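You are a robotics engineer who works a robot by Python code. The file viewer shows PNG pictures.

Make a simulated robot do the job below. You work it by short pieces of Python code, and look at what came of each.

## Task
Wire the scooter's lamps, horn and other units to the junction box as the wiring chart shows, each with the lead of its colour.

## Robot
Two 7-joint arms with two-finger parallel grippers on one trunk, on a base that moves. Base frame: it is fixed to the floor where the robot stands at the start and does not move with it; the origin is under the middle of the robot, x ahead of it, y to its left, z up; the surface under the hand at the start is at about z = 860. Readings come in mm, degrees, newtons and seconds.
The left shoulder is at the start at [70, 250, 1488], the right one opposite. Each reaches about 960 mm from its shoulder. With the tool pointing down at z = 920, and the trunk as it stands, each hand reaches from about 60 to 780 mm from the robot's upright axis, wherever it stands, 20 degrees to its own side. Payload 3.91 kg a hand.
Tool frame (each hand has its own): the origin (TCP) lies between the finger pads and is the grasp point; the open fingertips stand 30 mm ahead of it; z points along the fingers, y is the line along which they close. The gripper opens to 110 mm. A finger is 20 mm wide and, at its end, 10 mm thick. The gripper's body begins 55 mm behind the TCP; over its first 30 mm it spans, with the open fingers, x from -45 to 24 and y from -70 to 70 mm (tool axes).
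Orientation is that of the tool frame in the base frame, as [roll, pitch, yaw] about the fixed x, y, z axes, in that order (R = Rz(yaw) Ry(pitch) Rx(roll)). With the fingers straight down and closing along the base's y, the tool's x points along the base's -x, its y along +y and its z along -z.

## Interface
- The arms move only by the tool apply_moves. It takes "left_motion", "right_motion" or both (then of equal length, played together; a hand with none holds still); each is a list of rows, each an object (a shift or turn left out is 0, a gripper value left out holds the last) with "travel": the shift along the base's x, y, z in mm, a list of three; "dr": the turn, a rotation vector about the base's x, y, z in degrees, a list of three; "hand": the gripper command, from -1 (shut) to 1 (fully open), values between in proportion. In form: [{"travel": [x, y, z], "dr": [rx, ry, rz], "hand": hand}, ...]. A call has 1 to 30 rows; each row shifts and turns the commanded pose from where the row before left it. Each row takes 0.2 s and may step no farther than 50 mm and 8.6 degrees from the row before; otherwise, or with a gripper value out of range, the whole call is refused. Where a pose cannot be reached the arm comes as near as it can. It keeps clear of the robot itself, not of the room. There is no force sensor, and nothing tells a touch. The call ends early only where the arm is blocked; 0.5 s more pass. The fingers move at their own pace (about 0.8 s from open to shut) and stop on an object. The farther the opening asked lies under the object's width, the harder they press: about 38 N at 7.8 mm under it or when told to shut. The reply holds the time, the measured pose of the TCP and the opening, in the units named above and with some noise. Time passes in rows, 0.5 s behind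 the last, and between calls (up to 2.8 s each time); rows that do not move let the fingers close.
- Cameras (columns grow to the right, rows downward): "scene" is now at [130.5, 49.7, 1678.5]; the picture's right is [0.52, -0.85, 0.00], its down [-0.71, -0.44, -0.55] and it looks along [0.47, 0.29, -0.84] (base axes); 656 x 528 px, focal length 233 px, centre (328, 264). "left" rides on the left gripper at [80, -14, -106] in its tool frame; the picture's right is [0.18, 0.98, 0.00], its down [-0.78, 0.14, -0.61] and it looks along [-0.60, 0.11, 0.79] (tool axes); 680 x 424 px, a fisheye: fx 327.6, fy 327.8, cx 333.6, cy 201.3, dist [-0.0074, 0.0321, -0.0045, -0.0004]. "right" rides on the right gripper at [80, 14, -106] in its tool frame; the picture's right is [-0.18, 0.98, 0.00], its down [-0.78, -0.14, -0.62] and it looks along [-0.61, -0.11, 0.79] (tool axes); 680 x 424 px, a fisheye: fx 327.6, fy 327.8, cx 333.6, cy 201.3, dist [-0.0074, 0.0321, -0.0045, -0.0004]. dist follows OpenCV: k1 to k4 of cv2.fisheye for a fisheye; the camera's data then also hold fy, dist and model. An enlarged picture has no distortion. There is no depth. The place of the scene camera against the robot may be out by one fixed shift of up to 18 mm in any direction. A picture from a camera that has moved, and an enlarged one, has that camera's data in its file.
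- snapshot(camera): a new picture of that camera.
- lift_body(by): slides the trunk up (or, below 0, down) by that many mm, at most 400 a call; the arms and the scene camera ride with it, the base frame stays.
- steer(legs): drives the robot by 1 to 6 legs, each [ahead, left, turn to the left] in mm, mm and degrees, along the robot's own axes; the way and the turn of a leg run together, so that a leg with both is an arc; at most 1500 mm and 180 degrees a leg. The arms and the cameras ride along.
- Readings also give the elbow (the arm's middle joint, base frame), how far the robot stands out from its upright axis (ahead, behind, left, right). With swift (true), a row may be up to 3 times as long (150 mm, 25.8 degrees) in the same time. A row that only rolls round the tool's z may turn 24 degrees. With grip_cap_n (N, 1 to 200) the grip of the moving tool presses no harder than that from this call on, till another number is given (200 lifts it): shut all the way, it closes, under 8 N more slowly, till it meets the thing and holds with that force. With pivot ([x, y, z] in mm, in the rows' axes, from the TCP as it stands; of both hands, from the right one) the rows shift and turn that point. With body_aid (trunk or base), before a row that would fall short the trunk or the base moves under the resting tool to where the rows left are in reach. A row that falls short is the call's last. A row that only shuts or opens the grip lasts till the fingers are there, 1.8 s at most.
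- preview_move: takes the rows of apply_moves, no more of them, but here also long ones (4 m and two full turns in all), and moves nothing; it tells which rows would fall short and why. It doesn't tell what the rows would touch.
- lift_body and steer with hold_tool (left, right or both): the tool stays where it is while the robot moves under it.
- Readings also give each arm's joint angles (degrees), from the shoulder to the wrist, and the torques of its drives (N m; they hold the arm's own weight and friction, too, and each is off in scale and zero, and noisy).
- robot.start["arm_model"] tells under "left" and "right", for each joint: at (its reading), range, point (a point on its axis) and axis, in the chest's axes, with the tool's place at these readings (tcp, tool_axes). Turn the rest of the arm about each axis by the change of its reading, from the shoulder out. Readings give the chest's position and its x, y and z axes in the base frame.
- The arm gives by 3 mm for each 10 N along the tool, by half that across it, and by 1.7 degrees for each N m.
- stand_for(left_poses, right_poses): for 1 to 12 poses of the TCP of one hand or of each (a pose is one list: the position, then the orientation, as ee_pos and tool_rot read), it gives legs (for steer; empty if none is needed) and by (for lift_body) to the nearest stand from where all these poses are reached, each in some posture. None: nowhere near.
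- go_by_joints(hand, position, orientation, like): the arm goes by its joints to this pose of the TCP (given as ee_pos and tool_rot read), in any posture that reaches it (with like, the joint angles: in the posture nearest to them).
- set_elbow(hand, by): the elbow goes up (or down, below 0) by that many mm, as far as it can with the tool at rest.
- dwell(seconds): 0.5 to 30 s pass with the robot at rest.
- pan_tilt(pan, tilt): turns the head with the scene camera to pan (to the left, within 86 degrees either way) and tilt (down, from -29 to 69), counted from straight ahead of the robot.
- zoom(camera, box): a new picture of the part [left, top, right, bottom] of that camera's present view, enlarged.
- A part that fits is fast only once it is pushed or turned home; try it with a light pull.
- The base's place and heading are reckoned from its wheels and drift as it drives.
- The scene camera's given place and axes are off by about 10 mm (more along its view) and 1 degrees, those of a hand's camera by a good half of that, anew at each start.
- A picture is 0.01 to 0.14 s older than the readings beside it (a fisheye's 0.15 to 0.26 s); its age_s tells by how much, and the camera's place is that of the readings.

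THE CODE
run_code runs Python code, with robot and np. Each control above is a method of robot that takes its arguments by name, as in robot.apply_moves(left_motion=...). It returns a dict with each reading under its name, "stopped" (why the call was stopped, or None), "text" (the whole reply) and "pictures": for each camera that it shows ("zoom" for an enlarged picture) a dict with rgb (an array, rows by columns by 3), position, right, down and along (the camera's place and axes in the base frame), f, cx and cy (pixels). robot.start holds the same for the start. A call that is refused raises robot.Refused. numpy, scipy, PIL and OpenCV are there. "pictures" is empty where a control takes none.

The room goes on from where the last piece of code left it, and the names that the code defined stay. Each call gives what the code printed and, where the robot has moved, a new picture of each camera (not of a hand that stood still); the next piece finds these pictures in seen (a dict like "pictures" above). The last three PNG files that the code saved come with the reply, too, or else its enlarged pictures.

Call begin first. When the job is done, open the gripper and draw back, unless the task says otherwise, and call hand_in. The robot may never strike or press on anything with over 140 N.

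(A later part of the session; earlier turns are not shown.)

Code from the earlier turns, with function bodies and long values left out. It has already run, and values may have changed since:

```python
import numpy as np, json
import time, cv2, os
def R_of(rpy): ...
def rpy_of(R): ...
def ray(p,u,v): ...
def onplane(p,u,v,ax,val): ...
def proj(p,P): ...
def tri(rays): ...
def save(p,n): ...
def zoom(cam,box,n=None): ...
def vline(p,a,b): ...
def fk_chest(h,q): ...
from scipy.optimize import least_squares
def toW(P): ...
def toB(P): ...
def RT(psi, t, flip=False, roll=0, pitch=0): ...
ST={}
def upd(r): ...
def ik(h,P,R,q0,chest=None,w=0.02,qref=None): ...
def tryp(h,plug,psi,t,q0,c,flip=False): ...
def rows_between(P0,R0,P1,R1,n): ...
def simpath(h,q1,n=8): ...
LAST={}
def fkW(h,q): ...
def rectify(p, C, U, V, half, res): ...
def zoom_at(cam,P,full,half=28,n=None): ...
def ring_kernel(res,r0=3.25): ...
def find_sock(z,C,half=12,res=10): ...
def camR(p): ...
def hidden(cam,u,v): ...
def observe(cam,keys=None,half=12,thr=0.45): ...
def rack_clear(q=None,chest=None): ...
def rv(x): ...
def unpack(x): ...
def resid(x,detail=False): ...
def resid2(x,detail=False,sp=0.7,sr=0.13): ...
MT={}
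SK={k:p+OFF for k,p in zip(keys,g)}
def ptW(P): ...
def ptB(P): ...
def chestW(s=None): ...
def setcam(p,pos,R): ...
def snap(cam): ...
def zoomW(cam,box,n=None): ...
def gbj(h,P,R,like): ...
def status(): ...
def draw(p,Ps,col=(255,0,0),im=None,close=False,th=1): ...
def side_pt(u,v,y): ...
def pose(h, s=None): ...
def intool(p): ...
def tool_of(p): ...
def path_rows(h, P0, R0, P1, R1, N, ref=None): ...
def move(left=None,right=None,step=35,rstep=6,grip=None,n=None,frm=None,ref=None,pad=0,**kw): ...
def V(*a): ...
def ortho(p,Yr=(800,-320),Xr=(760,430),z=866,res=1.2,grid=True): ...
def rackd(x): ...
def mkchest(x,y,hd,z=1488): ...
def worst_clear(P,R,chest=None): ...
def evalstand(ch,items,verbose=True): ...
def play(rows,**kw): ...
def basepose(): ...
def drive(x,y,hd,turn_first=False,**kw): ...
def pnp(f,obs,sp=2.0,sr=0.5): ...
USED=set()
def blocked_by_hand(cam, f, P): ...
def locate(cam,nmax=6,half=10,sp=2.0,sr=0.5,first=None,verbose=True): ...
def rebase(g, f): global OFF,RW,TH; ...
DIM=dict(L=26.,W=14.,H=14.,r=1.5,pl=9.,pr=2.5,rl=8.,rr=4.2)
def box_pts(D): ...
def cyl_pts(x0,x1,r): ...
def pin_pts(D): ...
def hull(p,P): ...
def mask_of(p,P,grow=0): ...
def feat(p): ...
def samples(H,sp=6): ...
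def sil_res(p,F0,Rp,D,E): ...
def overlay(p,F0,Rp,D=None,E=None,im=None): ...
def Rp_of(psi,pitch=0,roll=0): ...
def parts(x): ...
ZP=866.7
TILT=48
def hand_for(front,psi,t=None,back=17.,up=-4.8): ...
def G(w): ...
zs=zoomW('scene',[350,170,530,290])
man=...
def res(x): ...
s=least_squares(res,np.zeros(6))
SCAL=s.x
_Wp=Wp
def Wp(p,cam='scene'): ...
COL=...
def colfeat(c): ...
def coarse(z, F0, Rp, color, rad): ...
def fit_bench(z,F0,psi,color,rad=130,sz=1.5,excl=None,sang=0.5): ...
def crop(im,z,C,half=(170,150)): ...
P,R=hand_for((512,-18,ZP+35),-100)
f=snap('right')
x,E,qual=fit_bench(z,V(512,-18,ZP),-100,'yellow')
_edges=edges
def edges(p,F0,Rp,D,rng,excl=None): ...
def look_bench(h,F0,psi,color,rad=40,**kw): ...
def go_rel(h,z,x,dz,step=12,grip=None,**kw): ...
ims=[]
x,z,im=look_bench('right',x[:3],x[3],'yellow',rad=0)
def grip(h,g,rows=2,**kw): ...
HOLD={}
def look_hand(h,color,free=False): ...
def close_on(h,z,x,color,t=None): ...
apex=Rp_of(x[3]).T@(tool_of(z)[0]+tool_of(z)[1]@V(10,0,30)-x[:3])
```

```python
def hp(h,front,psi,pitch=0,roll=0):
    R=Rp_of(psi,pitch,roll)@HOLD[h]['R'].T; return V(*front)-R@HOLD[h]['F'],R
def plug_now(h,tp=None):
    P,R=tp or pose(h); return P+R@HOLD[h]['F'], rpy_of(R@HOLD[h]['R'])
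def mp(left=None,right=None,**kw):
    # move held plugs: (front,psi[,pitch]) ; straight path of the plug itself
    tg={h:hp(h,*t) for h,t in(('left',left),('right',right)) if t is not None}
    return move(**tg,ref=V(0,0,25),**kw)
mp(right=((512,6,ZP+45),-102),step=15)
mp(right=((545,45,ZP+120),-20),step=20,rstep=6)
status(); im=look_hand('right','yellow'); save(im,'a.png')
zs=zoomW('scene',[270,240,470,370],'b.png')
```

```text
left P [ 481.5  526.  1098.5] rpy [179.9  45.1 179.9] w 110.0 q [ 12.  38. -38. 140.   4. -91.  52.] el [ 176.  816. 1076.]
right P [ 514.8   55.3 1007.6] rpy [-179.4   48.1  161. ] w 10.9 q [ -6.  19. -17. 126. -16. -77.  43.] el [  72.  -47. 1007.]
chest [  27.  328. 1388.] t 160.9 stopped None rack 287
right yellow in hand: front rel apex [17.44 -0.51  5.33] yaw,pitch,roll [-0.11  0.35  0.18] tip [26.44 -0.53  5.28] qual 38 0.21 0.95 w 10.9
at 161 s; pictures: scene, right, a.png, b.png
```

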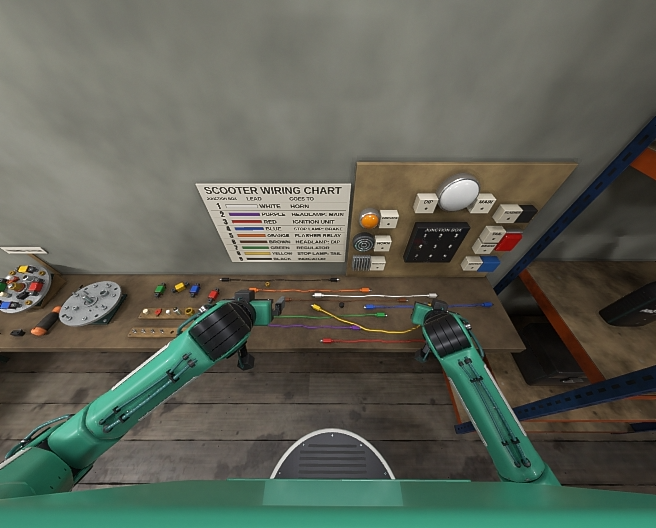

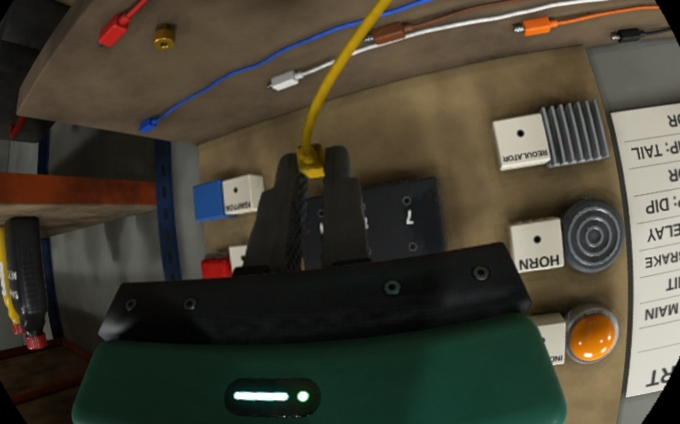

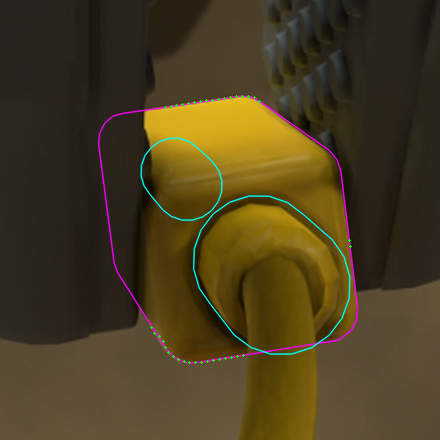

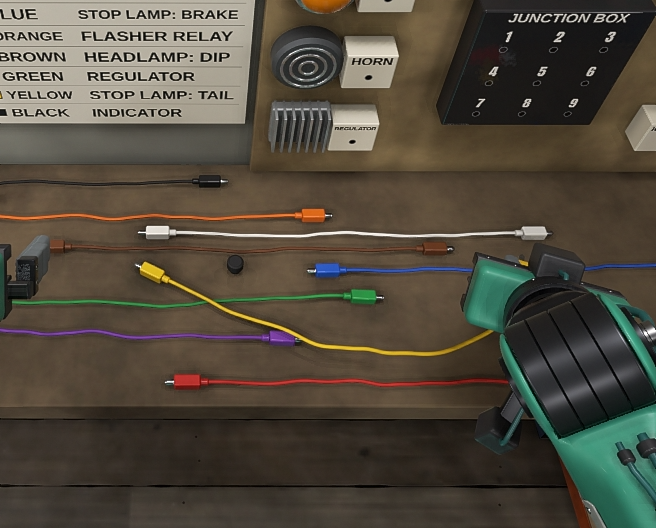

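```python
def scene_plug(F0,psi,color,rad=120,n=None):
    f=snap('scene'); c=V(*F0)+Rp_of(psi)@V(-13,0,0); u,v=proj(f,c)[0]
    z=zoomW('scene',[u-36,v-30,u+36,v+30]); best=None
    for dp in(-30,-15,0,15,30):
        F1=c-Rp_of(psi+dp)@V(-13,0,0); sh,sc=coarse(z,F1,Rp_of(psi+dp),color,rad)
        if best is None or sc>best[0]: best=(sc,dp,sh)
    sc,dp,sh=best; c=onplane(z,*(proj(z,c)[0]+sh),2,c[2]); x=np.r_[c-Rp_of(psi+dp)@V(-13,0,0),psi+dp]
    for rng in(6,4,3,3):
        E=edges(z,x[:3],Rp_of(x[3]),DIM,rng); z0=x[2]
        x=least_squares(lambda x:np.r_[sil_res(z,x[:3],Rp_of(x[3]),DIM,E),(x[2]-z0)*20],x,loss='cauchy',f_scale=1).x
    print('scene',color,x,'score %.2f'%sc)
    return x,crop(overlay(z,x[:3],Rp_of(x[3])),z,x[:3],(110,110))[::-1,::-1]
xs,im=scene_plug((610,400,ZP),65,'yellow'); save(im,'a.png')
evalstand(chestW(),[('left',xs[:3],xs[3])])
P,R=hand_for(xs[:3]+V(0,0,130),xs[3]); move(left=(P,R),grip={'left':G(26)},rstep=7); status()
```

```text
scene yellow [607.37 400.2  866.7   64.84] score 0.62
   left [607.37 400.2  866.7 ] 64.84384273920939 err 0 margin 10 worst nan [ 20. -13. -35.  67. -46. -99.  98.]
left P [ 593.8  368.  1019.5] rpy [ 179.9   47.9 -115.1] w 26.1 q [  76.    4. -110.   84.   54. -110.  150.] el [ 482.  587. 1288.]
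right P [ 515.6   55.5 1007.8] rpy [-179.3   48.   160.9] w 10.9 q [ -7.  19. -17. 126. -16. -78.  43.] el [  69.  -48. 1007.]
chest [  28.  328. 1388.] t 166.1 stopped None rack 288
at 166 s; pictures: scene, left, a.png
```

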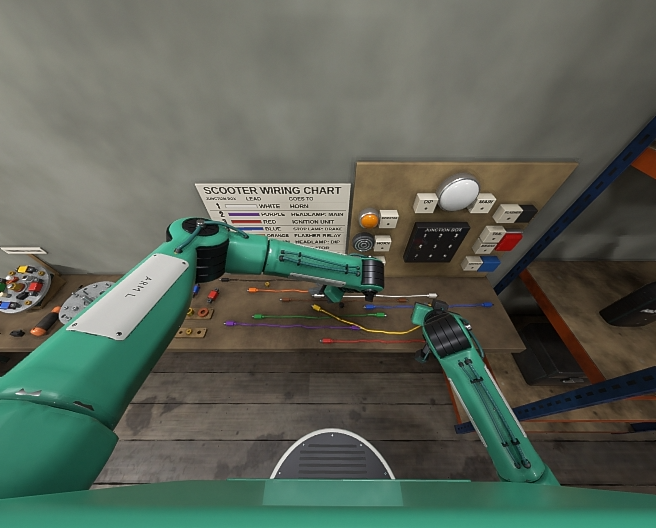

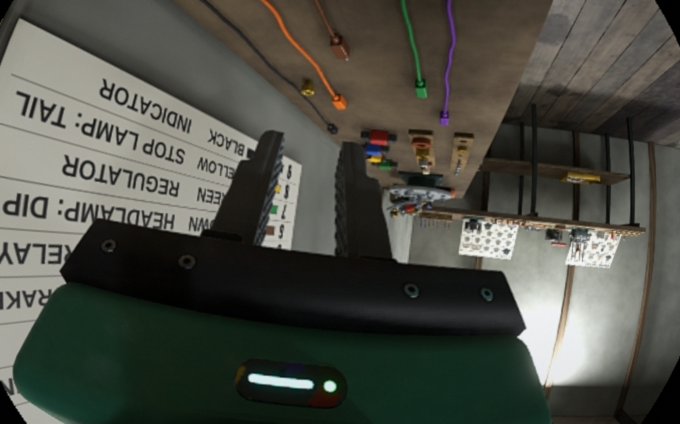

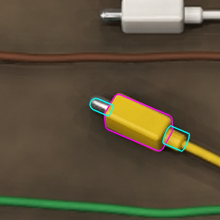

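```python
def apex_rel(z,x):
    tP,tR=tool_of(z); return Rp_of(x[3]).T@(tP+tR@V(10,0,30)-x[:3])
def pick(h,color,xs,opening=21,close=True,t=None,back=17.,start=35):
    ims=[]; kw=dict(t=t,back=back)
    try:
        P,R=hand_for(V(xs[0],xs[1],ZP+start),xs[3],**kw); move(**{h:(P,R)},step=25,grip={h:G(opening)},pad=1)
        x,z,im=look_bench(h,V(xs[0],xs[1],ZP),xs[3],color,rad=130); ims.append(im)
        for i,dz in enumerate((14,3,0,0,0,0)):
            q=LAST['qual']
            if q[0]<35 or q[2]<0.6 or abs(x[2]-ZP)>5: raise RuntimeError('poor fit')
            a=apex_rel(z,x)
            if dz==0 and -5.5<a[2]<-3.9 and abs(a[1])<1.0 and abs(a[0]+back)<1.3: break
            if dz<14 and a[2]>5 and abs(a[1])>2.5: go_rel(h,z,x,a[2]+4.8,**kw); x,z,im=look_bench(h,x[:3],x[3],color,rad=30)
            go_rel(h,z,x,dz,step=10 if dz else 3,**kw)
            x,z,im=look_bench(h,x[:3],x[3],color,rad=45 if dz else 25)
        ims.append(im); LAST['pick']=(z,x)
        a=apex_rel(z,x)
        if not(-5.9<a[2]<-3.4 and abs(a[1])<1.6): raise RuntimeError('not centred')
        if close: ims.append(close_on(h,z,x,color,t))
    finally:
        if ims: save(np.hstack(ims),'pick_'+h+'.png')
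def look_bench(h,F0,psi,color,rad=40,**kw):
    f=snap(h); z=zoom_at(h,np.array(F0)+Rp_of(psi)@V(-13,0,0),f,half=44)
    x,E,qual=fit_bench(z,F0,psi,color,rad=rad,**kw); LAST['qual']=qual; LAST['z']=z
    im=overlay(z,x[:3],Rp_of(*x[3:]),E=E); tP,tR=tool_of(z); dy=np.degrees(np.arctan2(-tR[0,1],tR[1,1]))-x[3]
    print(h,color,'plug',np.round(x,1),'q',np.round(qual,2),'apex',np.round(apex_rel(z,x),1),'dyaw %.1f'%((dy+180)%360-180))
    return x,z,crop(im,z,x[:3]+Rp_of(x[3])@V(-13,0,0),(200,200))
_lh=look_hand
def look_hand(h,color,free=False): return np.ascontiguousarray(_lh(h,color,free)[20:-20,20:-20])
pick('left','yellow',xs); status()
```

```text
left yellow plug [613.6 398.5 868.5  62.4   0.3   0. ] q [126.     0.17   0.97] apex [-18.    6.   29.2] dyaw 2.5
left yellow plug [613.5 398.6 863.4  62.    0.3  -0.3] q [128.     0.31   0.95] apex [-16.2  -0.2  13.9] dyaw 0.6
left yellow plug [611.4 399.3 865.8  62.1   0.   -0.3] q [124.     0.38   0.9 ] apex [-17.5  -1.5  -3.6] dyaw -0.1
left yellow plug [611.1 398.4 867.1  62.2  -0.   -0.2] q [125.     0.42   0.89] apex [-17.2  -1.3  -5. ] dyaw -0.2
left yellow plug [611.1 398.1 867.1  62.2   0.1   0.1] q [125.     0.35   0.87] apex [-16.9  -1.   -5. ] dyaw -0.3
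left yellow in hand: front rel apex [16.06  0.09  5.9 ] yaw,pitch,roll [ 0.27 -0.21 -1.66] tip [25.06  0.13  5.93] qual 74 0.32 0.95 w 10.7
left P [596.6 368.3 889.4] rpy [ 179.8   48.2 -118.2] w 10.7 q [  66.   -1. -117.   68.   46.  -98.  148.] el [ 454.  553. 1218.]
right P [ 516.6   54.8 1008.5] rpy [-179.5   48.   161. ] w 10.9 q [ -6.  19. -17. 126. -16. -77.  43.] el [  71.  -48. 1009.]
chest [  29.  326. 1389.] t 171.9 stopped None rack 286
at 172 s; pictures: scene, left, pick_left.png
```

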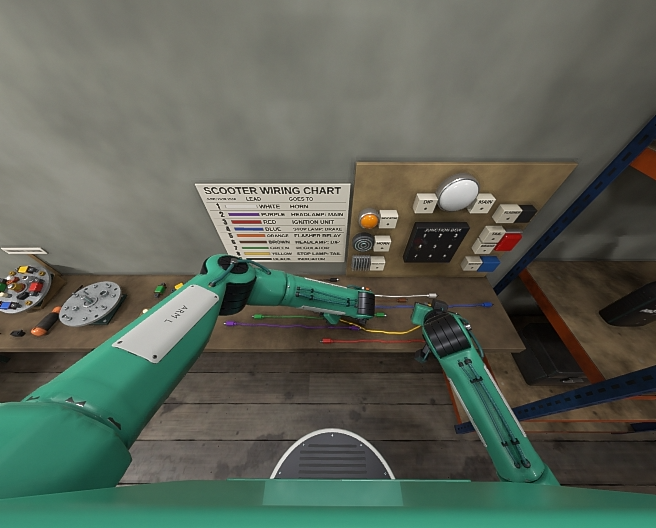

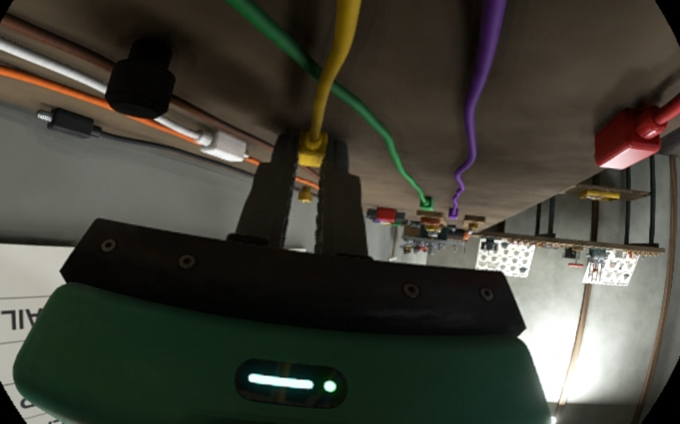

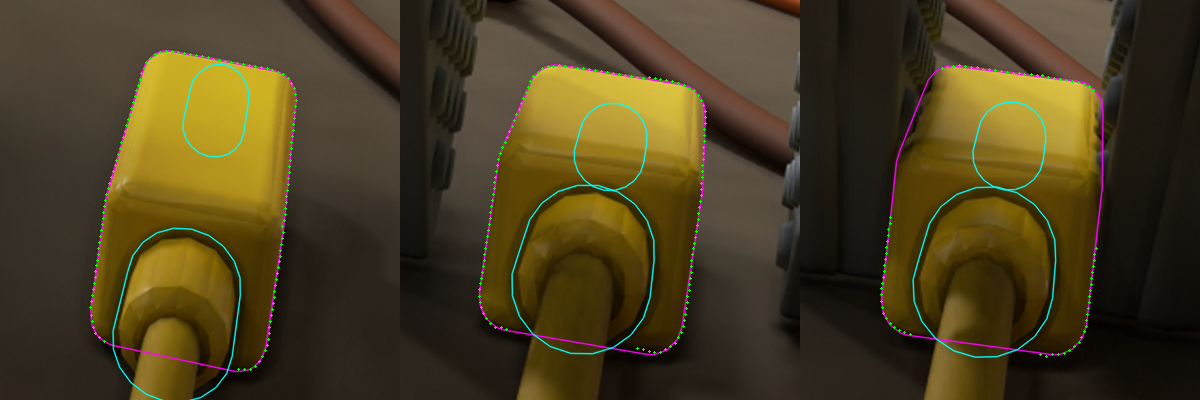

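```python
F,a=plug_now('left'); Fr,ar=plug_now('right'); print(F,a,Fr,ar)
mp(left=(F+V(-3,-4,50),a[2]),right=(Fr+V(0,0,25),ar[2]),step=15)
mp(left=((600,380,1050),55),right=((560,45,1060),-20),step=25)
mp(left=((590,290,1090),0),right=((590,60,1090),0),step=25,pad=3); status()
ims=[look_hand('left','yellow'),look_hand('right','yellow')]; save(np.hstack(ims),'a.png')
zs=zoomW('scene',[270,200,470,370],'b.png')
```

```text
[611.44 396.35 867.91] [-1.53 -0.41 62.23] [547.56  43.2  986.37] [ -0.15   0.35 -19.48]
guarded move, worst -3
left P [ 557.9  289.6 1111.5] rpy [178.1  47.9 177.7] w 10.7 q [  97.    6. -120.  113.   38.  -82.  122.] el [ 494.  602. 1426.]
right P [ 558.2   61.8 1113.3] rpy [ 179.8   48.5 -180. ] w 10.9 q [  6.  26. -12. 131.  10. -84.  26.] el [ 155.  -89. 1029.]
chest [  29.  326. 1388.] t 183.2 stopped None rack 206
left yellow in hand: front rel apex [16.93  0.02  5.68] yaw,pitch,roll [ 0.05 -0.17 -1.01] tip [25.93  0.03  5.71] qual 72 0.32 0.92 w 10.7
right yellow in hand: front rel apex [18.45 -0.62  5.15] yaw,pitch,roll [ 0.09 -0.03  0.01] tip [27.45 -0.61  5.16] qual 35 0.17 0.94 w 10.9
at 183 s; pictures: scene, right, left, a.png, b.png
```

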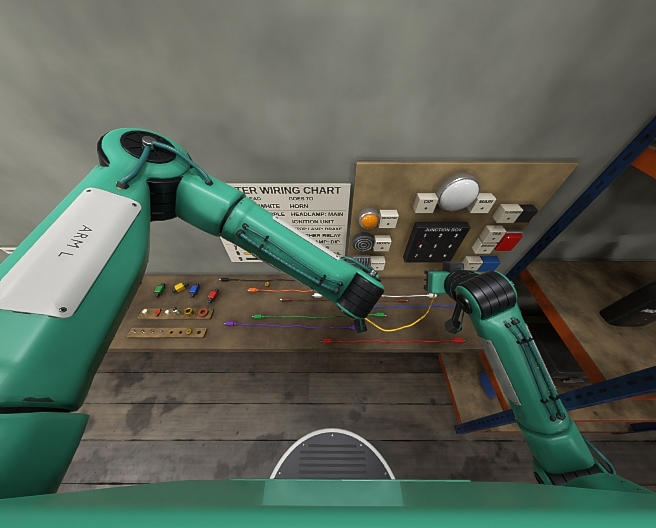

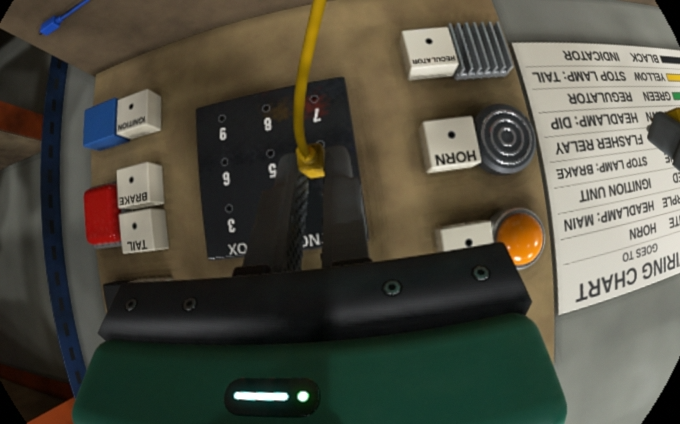

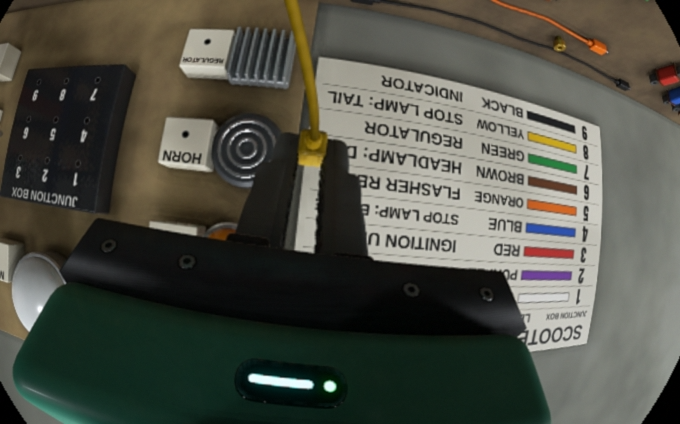

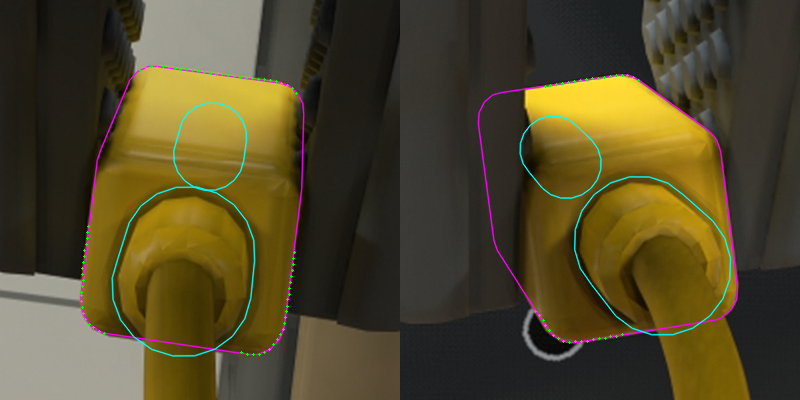

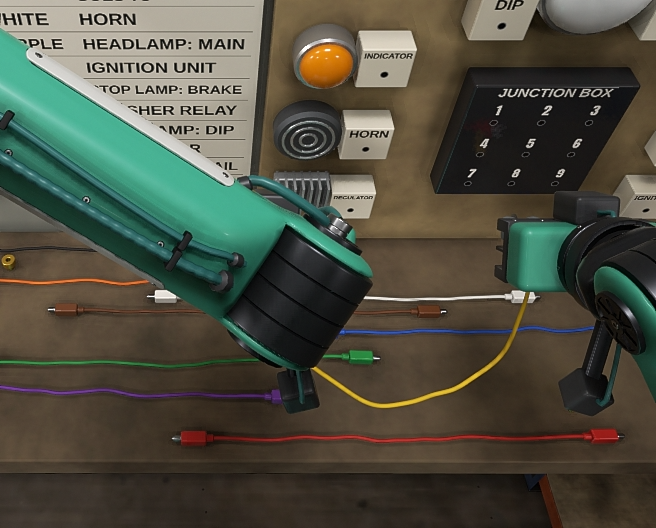

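```python
upd(robot.set_elbow(hand='left',by=-350)); status()
drive(21,324,-30,hold_tool='both'); status()
upd(robot.lift_body(by=70,hold_tool='both')); status()
g,f,obs=locate('right',half=20,sp=10,sr=1.5); rebase(g,f)
```

```text
left P [ 558.   289.2 1111.6] rpy [177.8  48.  177.5] w 10.6 q [  36.    8.  -62.  113.   -7. -101.   59.] el [ 338.  612. 1075.]
right P [ 557.1   60.3 1113.5] rpy [ 179.8   48.5 -180. ] w 10.9 q [  6.  26. -12. 131.  10. -83.  26.] el [ 154.  -93. 1030.]
chest [  29.  326. 1388.] t 185.5 stopped None rack 205
base (array([ 23.16, 327.07]), np.float64(-30.59416000455704)) None
left P [ 558.4  287.1 1112. ] rpy [177.4  48.3 176.9] w 10.6 q [  21.   34.  -44.  134.   -8. -112.   70.] el [ 435.  621. 1077.]
right P [ 554.4   59.5 1113.1] rpy [-179.7   48.3  179.9] w 10.9 q [ 26.   4. -39. 109.   9. -79.  16.] el [ 119.  -31. 1034.]
chest [  29.  326. 1388.] t 190.3 stopped None rack 277
left P [ 559.   286.  1111.4] rpy [177.6  48.2 176.8] w 10.6 q [  16.   36.  -47.  128.  -13. -102.   75.] el [ 409.  647. 1139.]
right P [ 555.2   58.8 1110.9] rpy [-179.7   48.3  179.9] w 10.9 q [ 22.   5. -40. 104.   7. -69.  15.] el [  87.  -25. 1094.]
chest [  29.  326. 1458.] t 192.0 stopped None rack 295
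right pnp ['horn', 'ign', 'j3', 'j7', 'tail', 'reg'] d [-0.34  2.8   0.07 -0.04 -0.05  0.46] res [0.02 0.01 0.01 0.01 0.01 0.01]
rebase: yaw 0.46 shift [-0.34  2.8   0.07]
at 192 s; pictures: scene, right, left, 591_zoom.png, 592_zoom.png, 593_zoom.png
```

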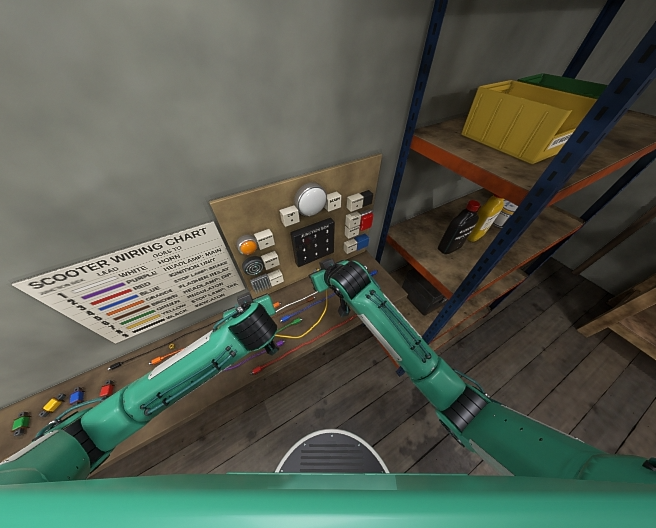

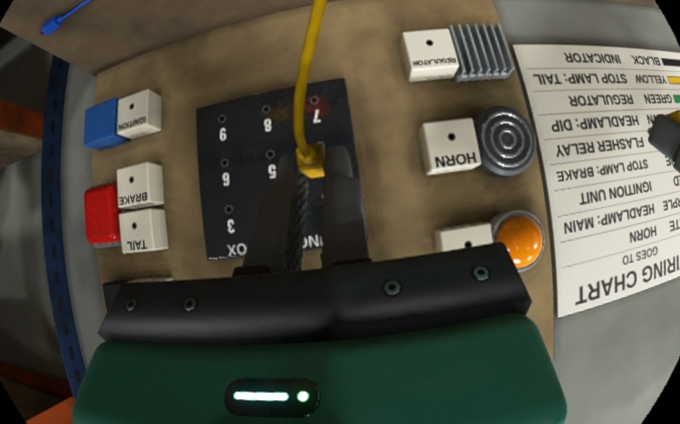

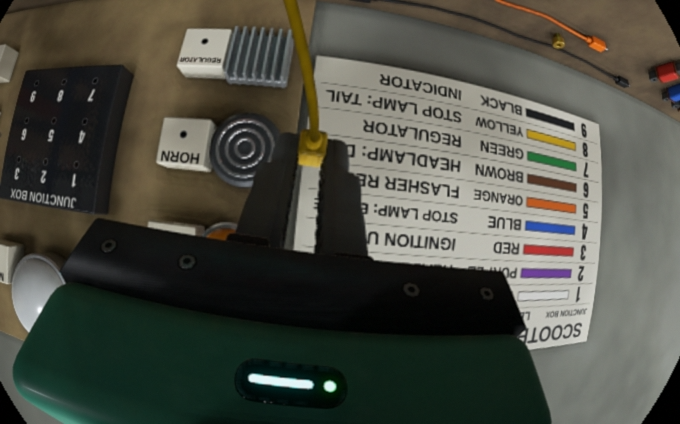

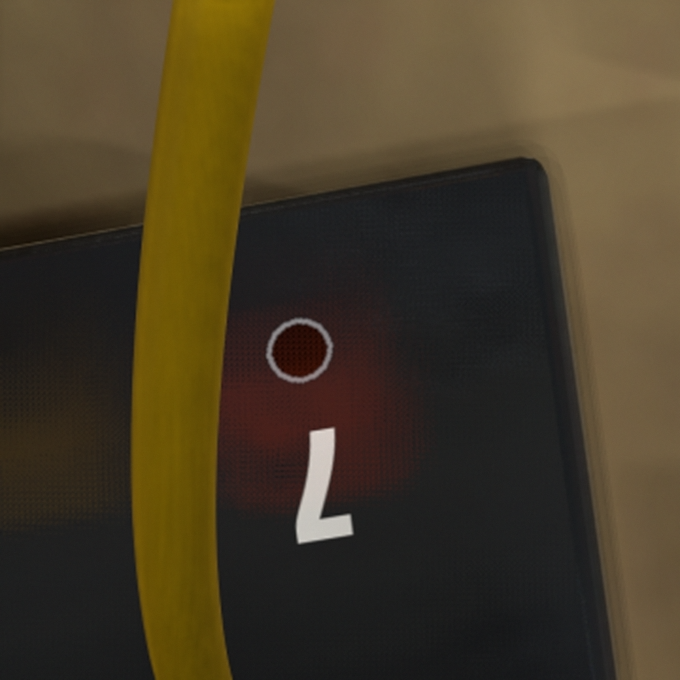

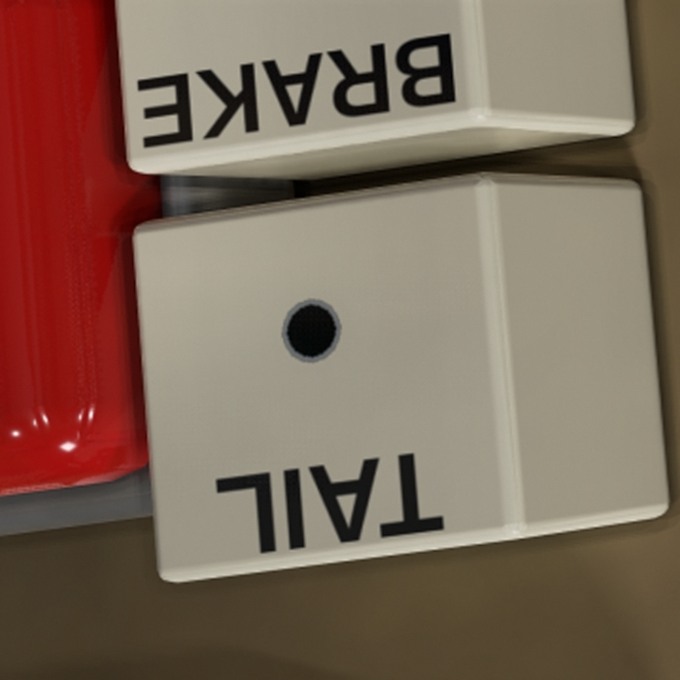

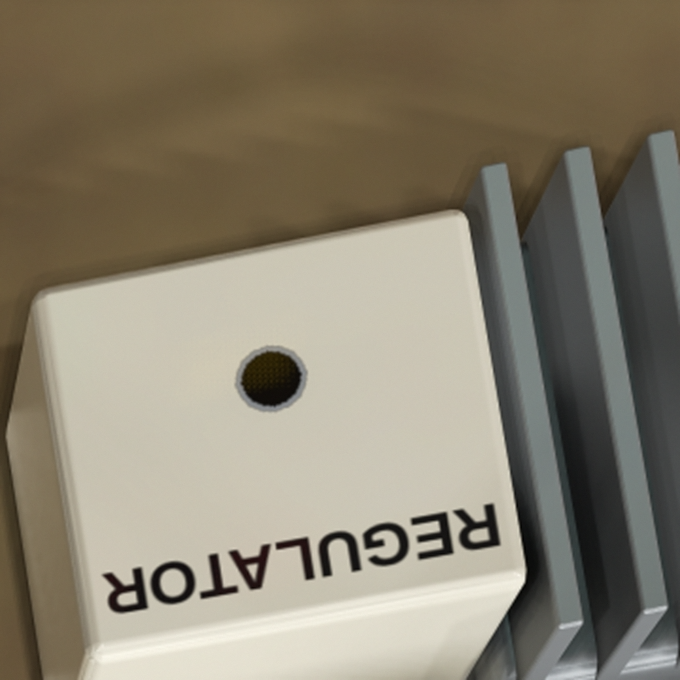

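```python
mp(left=((620,15,1090),0),right=((610,-195,1105),0),step=30)
mp(left=((670,0,1002),0),right=((640,-200,1097),0),step=20,pad=3); status()
def pin_rel(h,k,g):
    tP,tR=tool_of(g); F=tP+tR@HOLD[h]['F']; Rp=tR@HOLD[h]['R']
    return F-SK[k],F+Rp@V(9,0,0)-SK[k],rpy_of(Rp)
im=look_hand('left','yellow')
g,f,obs=locate('left',first='j8'); print(pin_rel('left','j8',g))
g2,f2,obs=locate('right')
tP,tR=tool_of(g); F=tP+tR@HOLD['left']['F']; Rp=tR@HOLD['left']['R']
z=zoom_at('right',F+V(10,0,0),g2,half=40)
if z is not None:
    z=setcam(z,g2['position'],camR(g2)); save(overlay(z,F,Rp)[::-1,::-1],'a.png')
```

```text
left P [ 636.2    1.4 1023.1] rpy [178.7  47.9 178.8] w 10.6 q [ 38.  -0. -54.  69. -18. -84.  80.] el [ 423.  367. 1148.]
right P [ 605.4 -197.1 1119.3] rpy [-179.5   48.  -179.4] w 10.9 q [ 36.  19. -29.  81.  37. -58.  -7.] el [ 110. -149. 1165.]
chest [  26.  323. 1458.] t 197.0 stopped None rack 74
left yellow in hand: front rel apex [16.37  0.06  5.9 ] yaw,pitch,roll [ 0.02 -0.33 -0.88] tip [25.37  0.06  5.95] qual 72 0.29 1.0 w 10.6
left pnp ['j9', 'reg', 'ign', 'j7'] d [-0.06 -0.14  0.23  0.11 -0.01 -0.11] res [0.01 0.   0.   0.01]
(array([-45.6 ,   1.39,   0.77]), array([-36.6 ,   1.35,   0.81]), array([ 0.12, -0.28, -0.24]))
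right pnp ['tail', 'j7', 'ign', 'j3', 'j9', 'j1'] d [ 0.19 -0.7  -0.34 -0.02 -0.    0.04] res [0.02 0.03 0.01 0.01 0.03 0.  ]
at 197 s; pictures: scene, right, left, a.png
```

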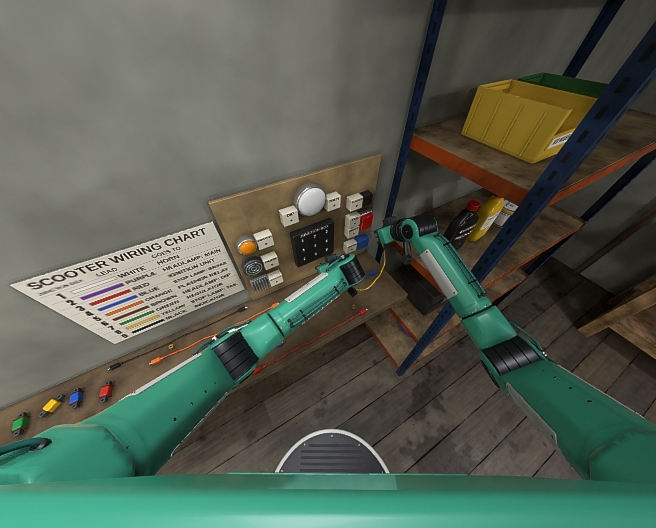

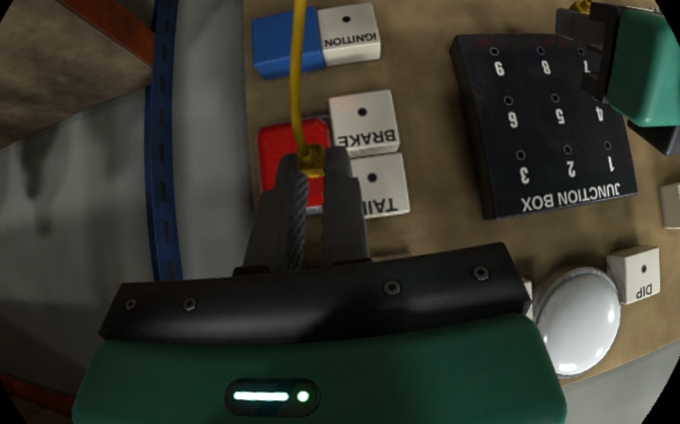

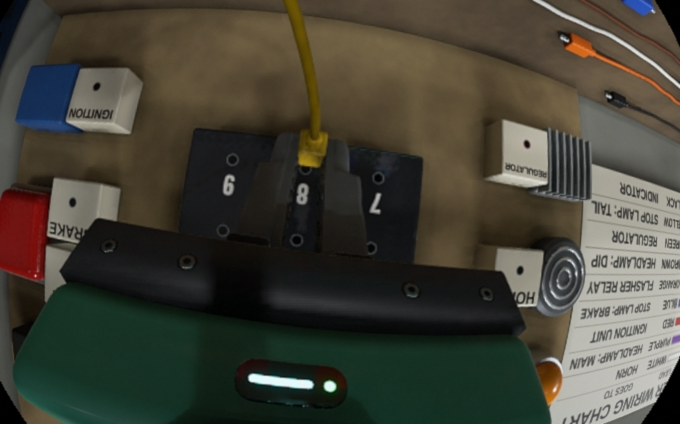

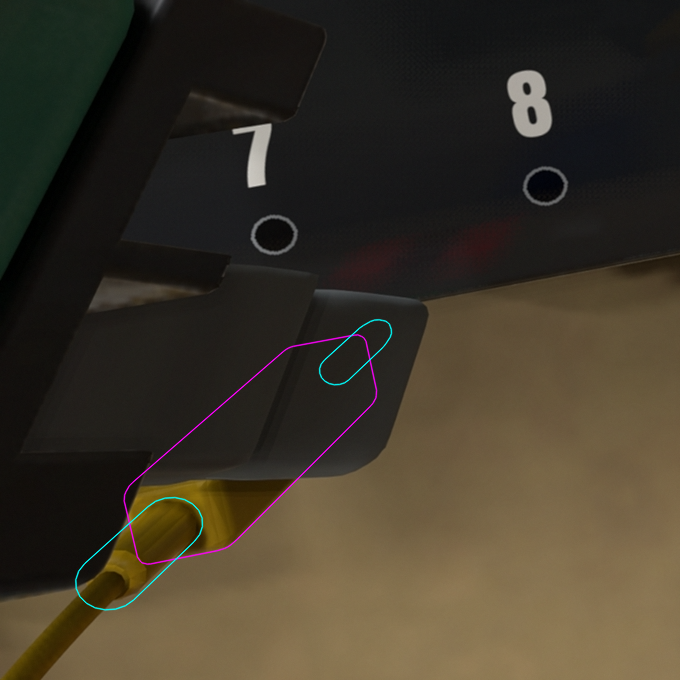

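```python
def meas(h,k,nmax=4,verbose=False):
    g,f,obs=locate(h,nmax=nmax,verbose=verbose,half=7)
    F,T,a=pin_rel(h,k,g)
    print(h,k,'front',np.round(F,2),'tip yz',np.round(T[1:],2),'rpy',np.round(a,1),[o[0] for o in obs],'read-cam',np.round(f['position']-g['position'],1))
    LAST['m']=(g,F,T,a,len(obs)); return g,F,T,a
def step_to(h,k,g,gap,dy=0,dz=0,step=8,pad=3,psi=0,pitch=0):
    P,R=hp(h,SK[k]+V(-gap,dy,dz),psi,pitch)
    return move(**{h:(P,R)},frm={h:tool_of(g)},step=step,pad=pad,ref=V(0,0,25))
def align(h,k,gap=12,tol=0.4,nit=6):
    for i in range(nit):
        g,F,T,a=meas(h,k)
        if abs(F[0]+gap)<1.5 and np.hypot(*T[1:])<tol and np.abs(a[1:]).max()<0.8: break
        step_to(h,k,g,gap)
    return g,F,T,a
g,F,T,a=align('left','j8')
print(ST['left_joint torques']); save(look_hand('left','yellow'),'a.png')
```

```text
left j8 front [-45.6    1.39   0.76] tip yz [1.35 0.81] rpy [ 0.1 -0.3 -0.2] ['j9', 'reg', 'ign', 'j7'] read-cam [ 0.1  0.1 -0.2]
left j8 front [-10.73  -0.91   0.67] tip yz [-0.87  0.59] rpy [0.1 0.6 0.2] ['j9', 'reg', 'brake', 'j7'] read-cam [-0.7  0.9 -0.1]
left j8 front [-12.38   0.31   0.41] tip yz [0.28 0.46] rpy [ 0.3 -0.3 -0.2] ['j9', 'reg', 'brake', 'j7'] read-cam [-1.5  0.1 -0.5]
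left j8 front [-11.96   0.13  -0.73] tip yz [ 0.1  -0.74] rpy [-0.1  0.1 -0.2] ['j9', 'reg', 'brake', 'j7'] read-cam [-1.2 -0.2  0.3]
left j8 front [-12.37  -0.76   0.  ] tip yz [-0.71 -0.02] rpy [0.  0.2 0.3] ['j9', 'reg', 'brake', 'j7'] read-cam [-0.2 -1.   0.6]
left j8 front [-11.14   0.55   0.  ] tip yz [0.52 0.05] rpy [-0.2 -0.3 -0.2] ['j9', 'reg', 'brake', 'j7'] read-cam [-0.7 -0.5  0.9]
[23.3, -4.47, 6.61, 4.6, -0.96, 0.1, -0.24]
left yellow in hand: front rel apex [16.14  0.06  5.98] yaw,pitch,roll [-0.01 -0.39 -0.35] tip [25.14  0.05  6.05] qual 74 0.31 0.97 w 10.6
at 203 s; pictures: scene, left, a.png
```

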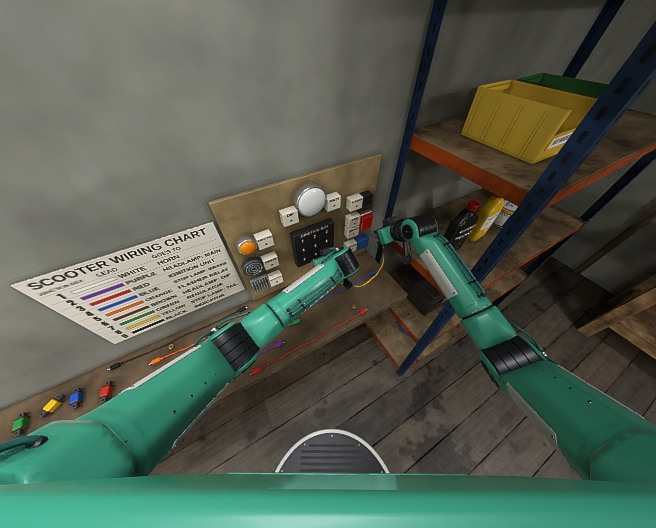

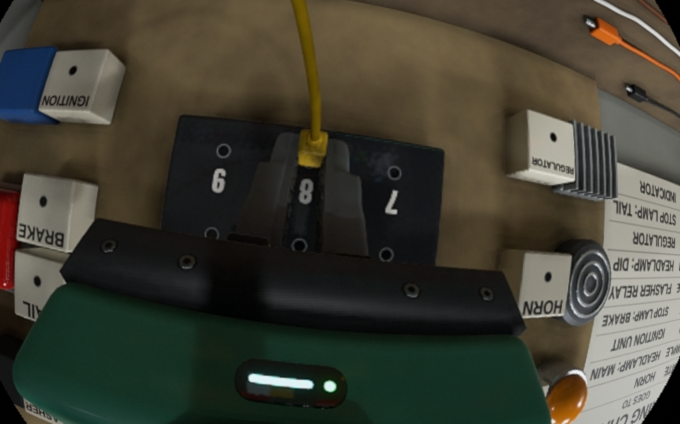

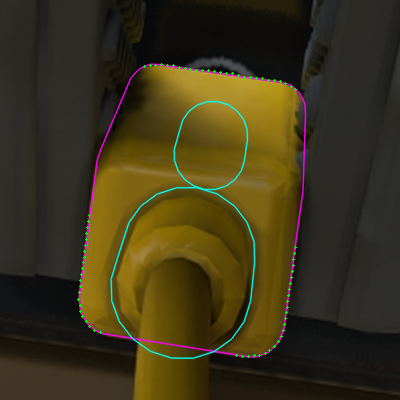

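```python
def jac(h):
    c,C=chestW();P,R,pts,ax=fk_chest(h,ST[h+'_joint angles']); tip=P+R@V(0,0,20)
    return (C@np.cross(ax,tip-pts).T)/1000
def force(h,tau0):
    d=np.array(ST[h+'_joint torques'])-tau0; w=V(1/1.0,1/1.0,1/0.7,1/0.7,1/0.2,1/0.2,1/0.15)
    return np.linalg.lstsq(jac(h).T*w[:,None],d*w,rcond=None)[0]
def nudge(h,d,pad=3,n=1,dr=None):
    row={'travel':toB(V(*d)/n).tolist()}
    if dr is not None: row['dr']=toB(V(*dr)/n).tolist()
    return play({h:[dict(row) for _ in range(n)]+[{} for _ in range(pad)]})
tau0=np.array(ST['left_joint torques']); cmd=F[0]
for i in range(3):
    corr=-T[1:]*0.7 if i==0 else V(0,0)
    nudge('left',[3,corr[0],corr[1]]); cmd+=3
    g,F,T,a=meas('left','j8'); print('   cmd %.1f'%cmd,'force',force('left',tau0))
    if cmd-F[0]>3: break
save(look_hand('left','yellow'),'a.png')
```

```text
left j8 front [-9.46 -0.25 -0.61] tip yz [-0.22 -0.64] rpy [0.7 0.2 0.2] ['j9', 'reg', 'brake', 'j7'] read-cam [-0.5 -0.1  0.6]
   cmd -8.1 force [-0.07  0.38 -0.07]
left j8 front [-7.53 -0.01 -0.03] tip yz [ 0.04 -0.06] rpy [0.7 0.2 0.3] ['j9', 'reg', 'brake', 'j7'] read-cam [-1.   0.7 -0.5]
   cmd -5.1 force [ 2.26 -1.08 -0.43]
left j8 front [-5.69 -0.03  0.  ] tip yz [ 0.04 -0.05] rpy [0.8 0.3 0.4] ['j9', 'reg', 'brake', 'j7'] read-cam [ 0.3  0.5 -0.4]
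   cmd -2.1 force [ 4.99 -2.82 -0.78]
left yellow in hand: front rel apex [16.24  0.06  5.97] yaw,pitch,roll [-0.04 -0.49 -0.7 ] tip [25.24  0.05  6.05] qual 71 0.24 0.99 w 10.6
at 206 s; pictures: scene, left, a.png
```

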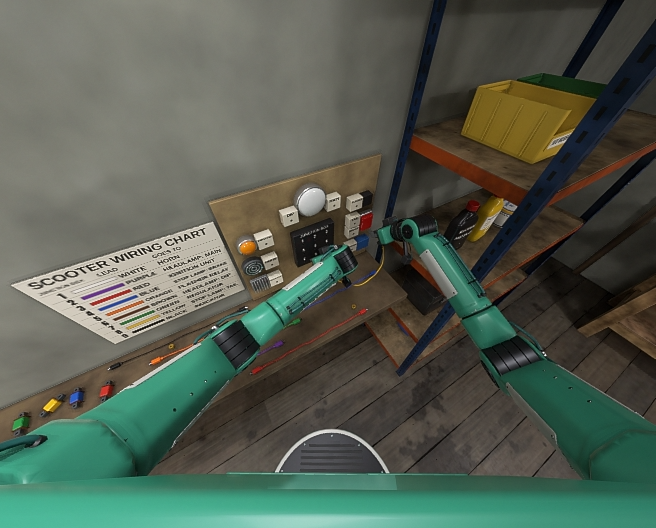

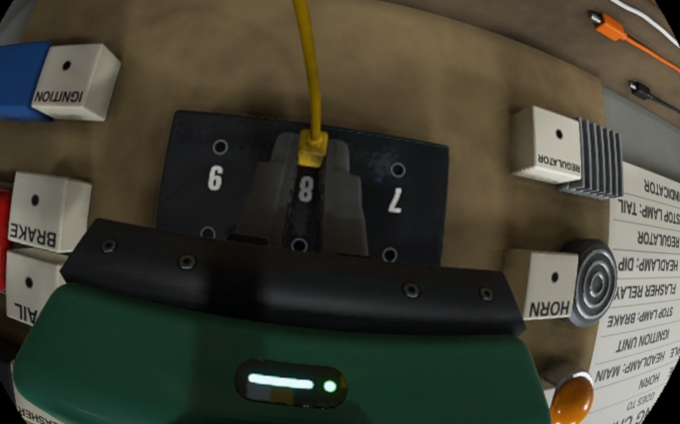

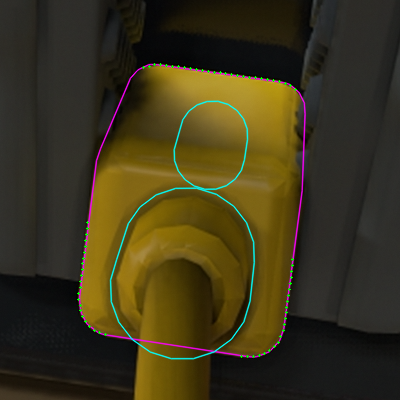

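```python
for i in range(5):
    nudge('left',[2.5,0,0]); cmd+=2.5
    g,F,T,a=meas('left','j8'); fo=force('left',tau0); print('   cmd %.1f'%cmd,'force',fo)
    if fo[0]>25 or F[0]>0.5: break
save(look_hand('left','yellow'),'a.png')
```

```text
left j8 front [-4.54 -0.03  0.01] tip yz [ 0.03 -0.04] rpy [0.5 0.4 0.4] ['j9', 'reg', 'brake', 'j7'] read-cam [-1.   0.5 -0. ]
   cmd 0.4 force [ 8.15 -3.08 -0.72]
left j8 front [-3.51 -0.02  0.02] tip yz [ 0.03 -0.07] rpy [0.5 0.6 0.4] ['j9', 'horn', 'brake', 'j7'] read-cam [-0.   0.4  0.5]
   cmd 2.9 force [10.87 -2.99 -0.21]
left j8 front [ 0.06 -0.   -0.01] tip yz [ 0.04 -0.08] rpy [0.5 0.5 0.3] ['j9', 'horn', 'ign', 'j7'] read-cam [-1.   0.1 -0.3]
   cmd 5.4 force [ 9.48 -2.44  0.45]
left j8 front [ 0.09 -0.   -0.01] tip yz [ 0.04 -0.1 ] rpy [0.5 0.6 0.3] ['j9', 'horn', 'ign', 'j7'] read-cam [-1.1  0.5  0.1]
   cmd 7.9 force [15.02 -5.03  0.14]
left j8 front [ 0.09 -0.01  0.01] tip yz [ 0.04 -0.12] rpy [0.6 0.8 0.3] ['j9', 'horn', 'ign', 'j7'] read-cam [-0.5 -0.2  0.2]
   cmd 10.4 force [20.09 -6.45  0.2 ]
left yellow in hand: front rel apex [15.96  0.06  6.03] yaw,pitch,roll [-0.01 -0.44 -0.07] tip [24.96  0.06  6.1 ] qual 72 0.25 0.97 w 10.6
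at 211 s; pictures: scene, left, a.png
```

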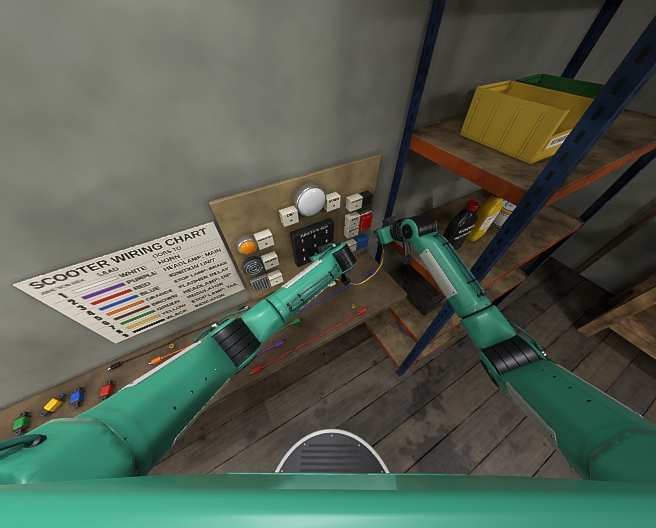

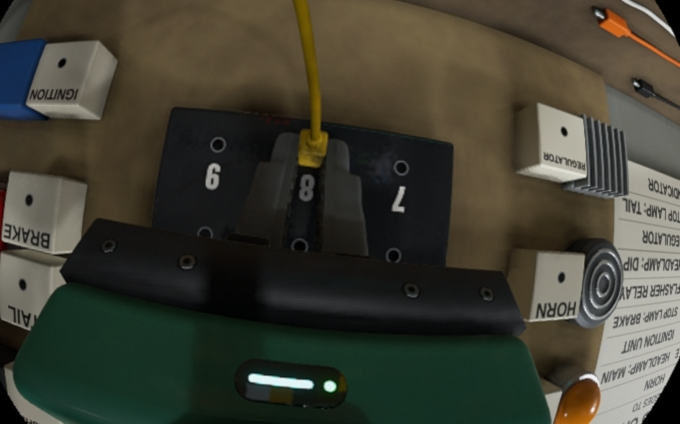

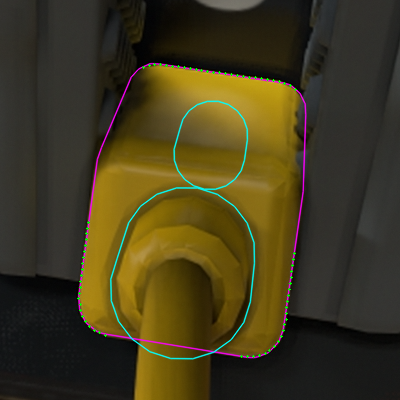

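```python
nudge('left',[-10,0,0],n=2); cmd-=10
g,F,T,a=meas('left','j8'); print('   cmd %.1f'%cmd,'force',force('left',tau0))
nudge('left',[-2.5,0,0]); cmd-=2.5
g,F,T,a=meas('left','j8'); print('   cmd %.1f'%cmd,'force',force('left',tau0))
if F[0]>-0.8:
    nudge('left',[2,0,0],pad=1)
    grip('left',G(22),rows=2); USED.add('j8')
    nudge('left',[-30,0,33],n=3,pad=1)
    nudge('left',[-50,60,40],n=3,pad=3)
    status()
    f=snap('right'); z=zoomW('right',[440,5,640,150]); save(z['rgb'][::-1,::-1],'a.png')
    zs=zoomW('scene',[280,200,400,310],'b.png')
```

```text
left j8 front [-0.17 -0.01  0.01] tip yz [ 0.05 -0.01] rpy [1.1 0.2 0.4] ['j9', 'horn', 'brake', 'j7'] read-cam [-1.2 -0.5  0.4]
   cmd 0.4 force [-2.35 -0.61 -0.08]
left j8 front [-0.2   0.04 -0.02] tip yz [0.08 0.02] rpy [ 0.9 -0.3  0.2] ['j9', 'horn', 'brake', 'j7'] read-cam [-0.9 -0.   0.1]
   cmd -2.1 force [-7.44  1.18 -0.22]
left P [ 601.9   59.6 1096.4] rpy [178.8  47.5 179.5] w 21.8 q [ 34.   7. -53.  92. -16. -99.  75.] el [ 429.  418. 1135.]
right P [ 606.3 -198.1 1119.5] rpy [-179.5   48.  -179.4] w 10.9 q [ 37.  19. -29.  81.  37. -58.  -7.] el [ 107. -149. 1163.]
chest [  27.  323. 1458.] t 216.5 stopped None rack 74
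at 217 s; pictures: scene, left, a.png, b.png
```

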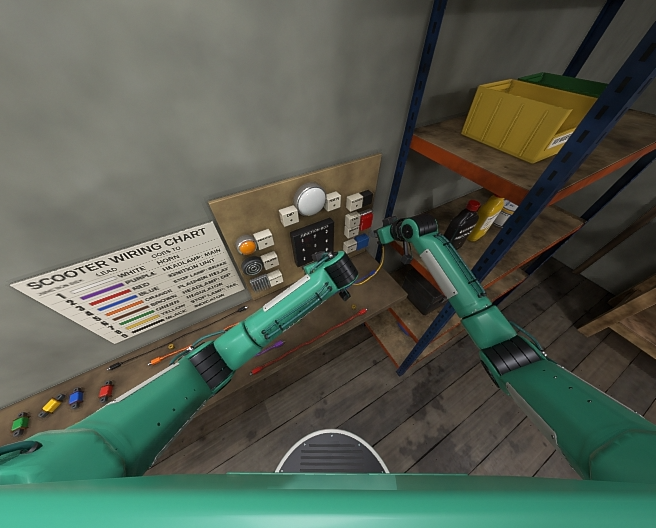

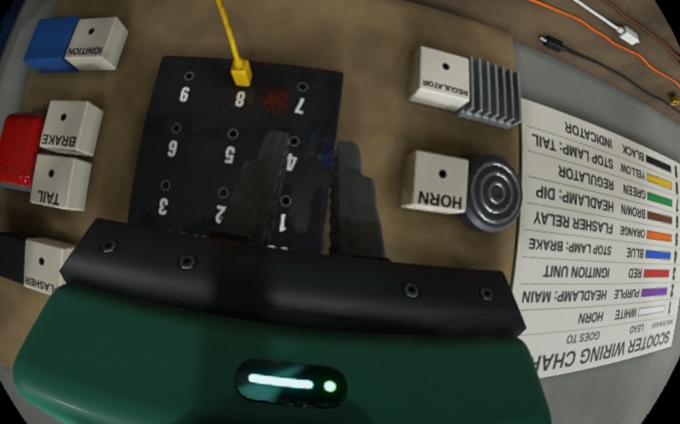

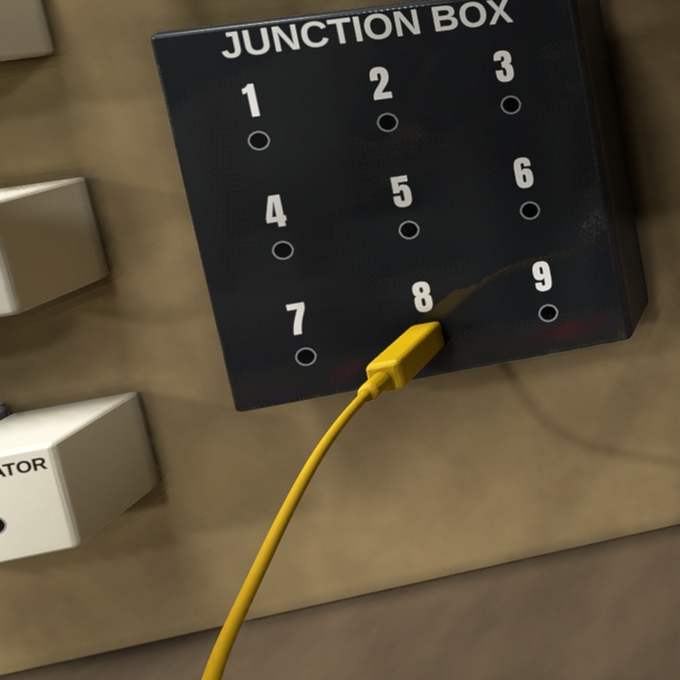

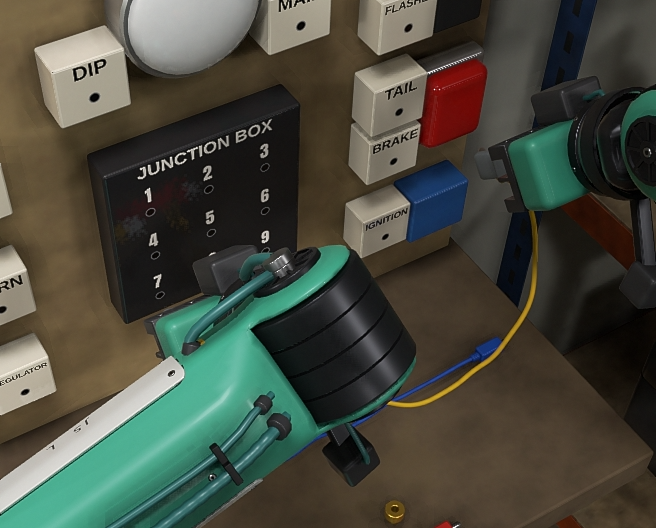

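```python
move(left=(V(560,180,1120),RT(-60,45)),grip={'left':G(80)})
mp(right=(SK['tail']+V(-25,0,0),0),step=15,pad=3)
status()
g,f,obs=locate('left',nmax=4)
zl=zoomW('left',[150,0,450,220]); zl=setcam(zl,g['position'],camR(g)); save(zl['rgb'][::-1,::-1],'a.png')
zs=zoomW('scene',[290,190,410,320],'b.png')
```

```text
left P [ 559.4  179.6 1118.7] rpy [180.   45.1 119.9] w 80.3 q [ 30.  45. -54. 122.  26. -60.  35.] el [ 482.  662. 1207.]
right P [ 655.2 -170.2 1122. ] rpy [ 179.9   48.2 -179.9] w 10.9 q [ 41.  12. -31.  73.  34. -56.  -6.] el [ 154. -129. 1173.]
chest [  27.  326. 1459.] t 222.2 stopped None rack 103
left pnp ['horn', 'ign', 'j2', 'reg'] d [ 2.43 -0.57  0.93  0.02  0.12 -0.14] res [0.1  0.04 0.1  0.04]
at 222 s; pictures: scene, right, left, a.png, b.png
```

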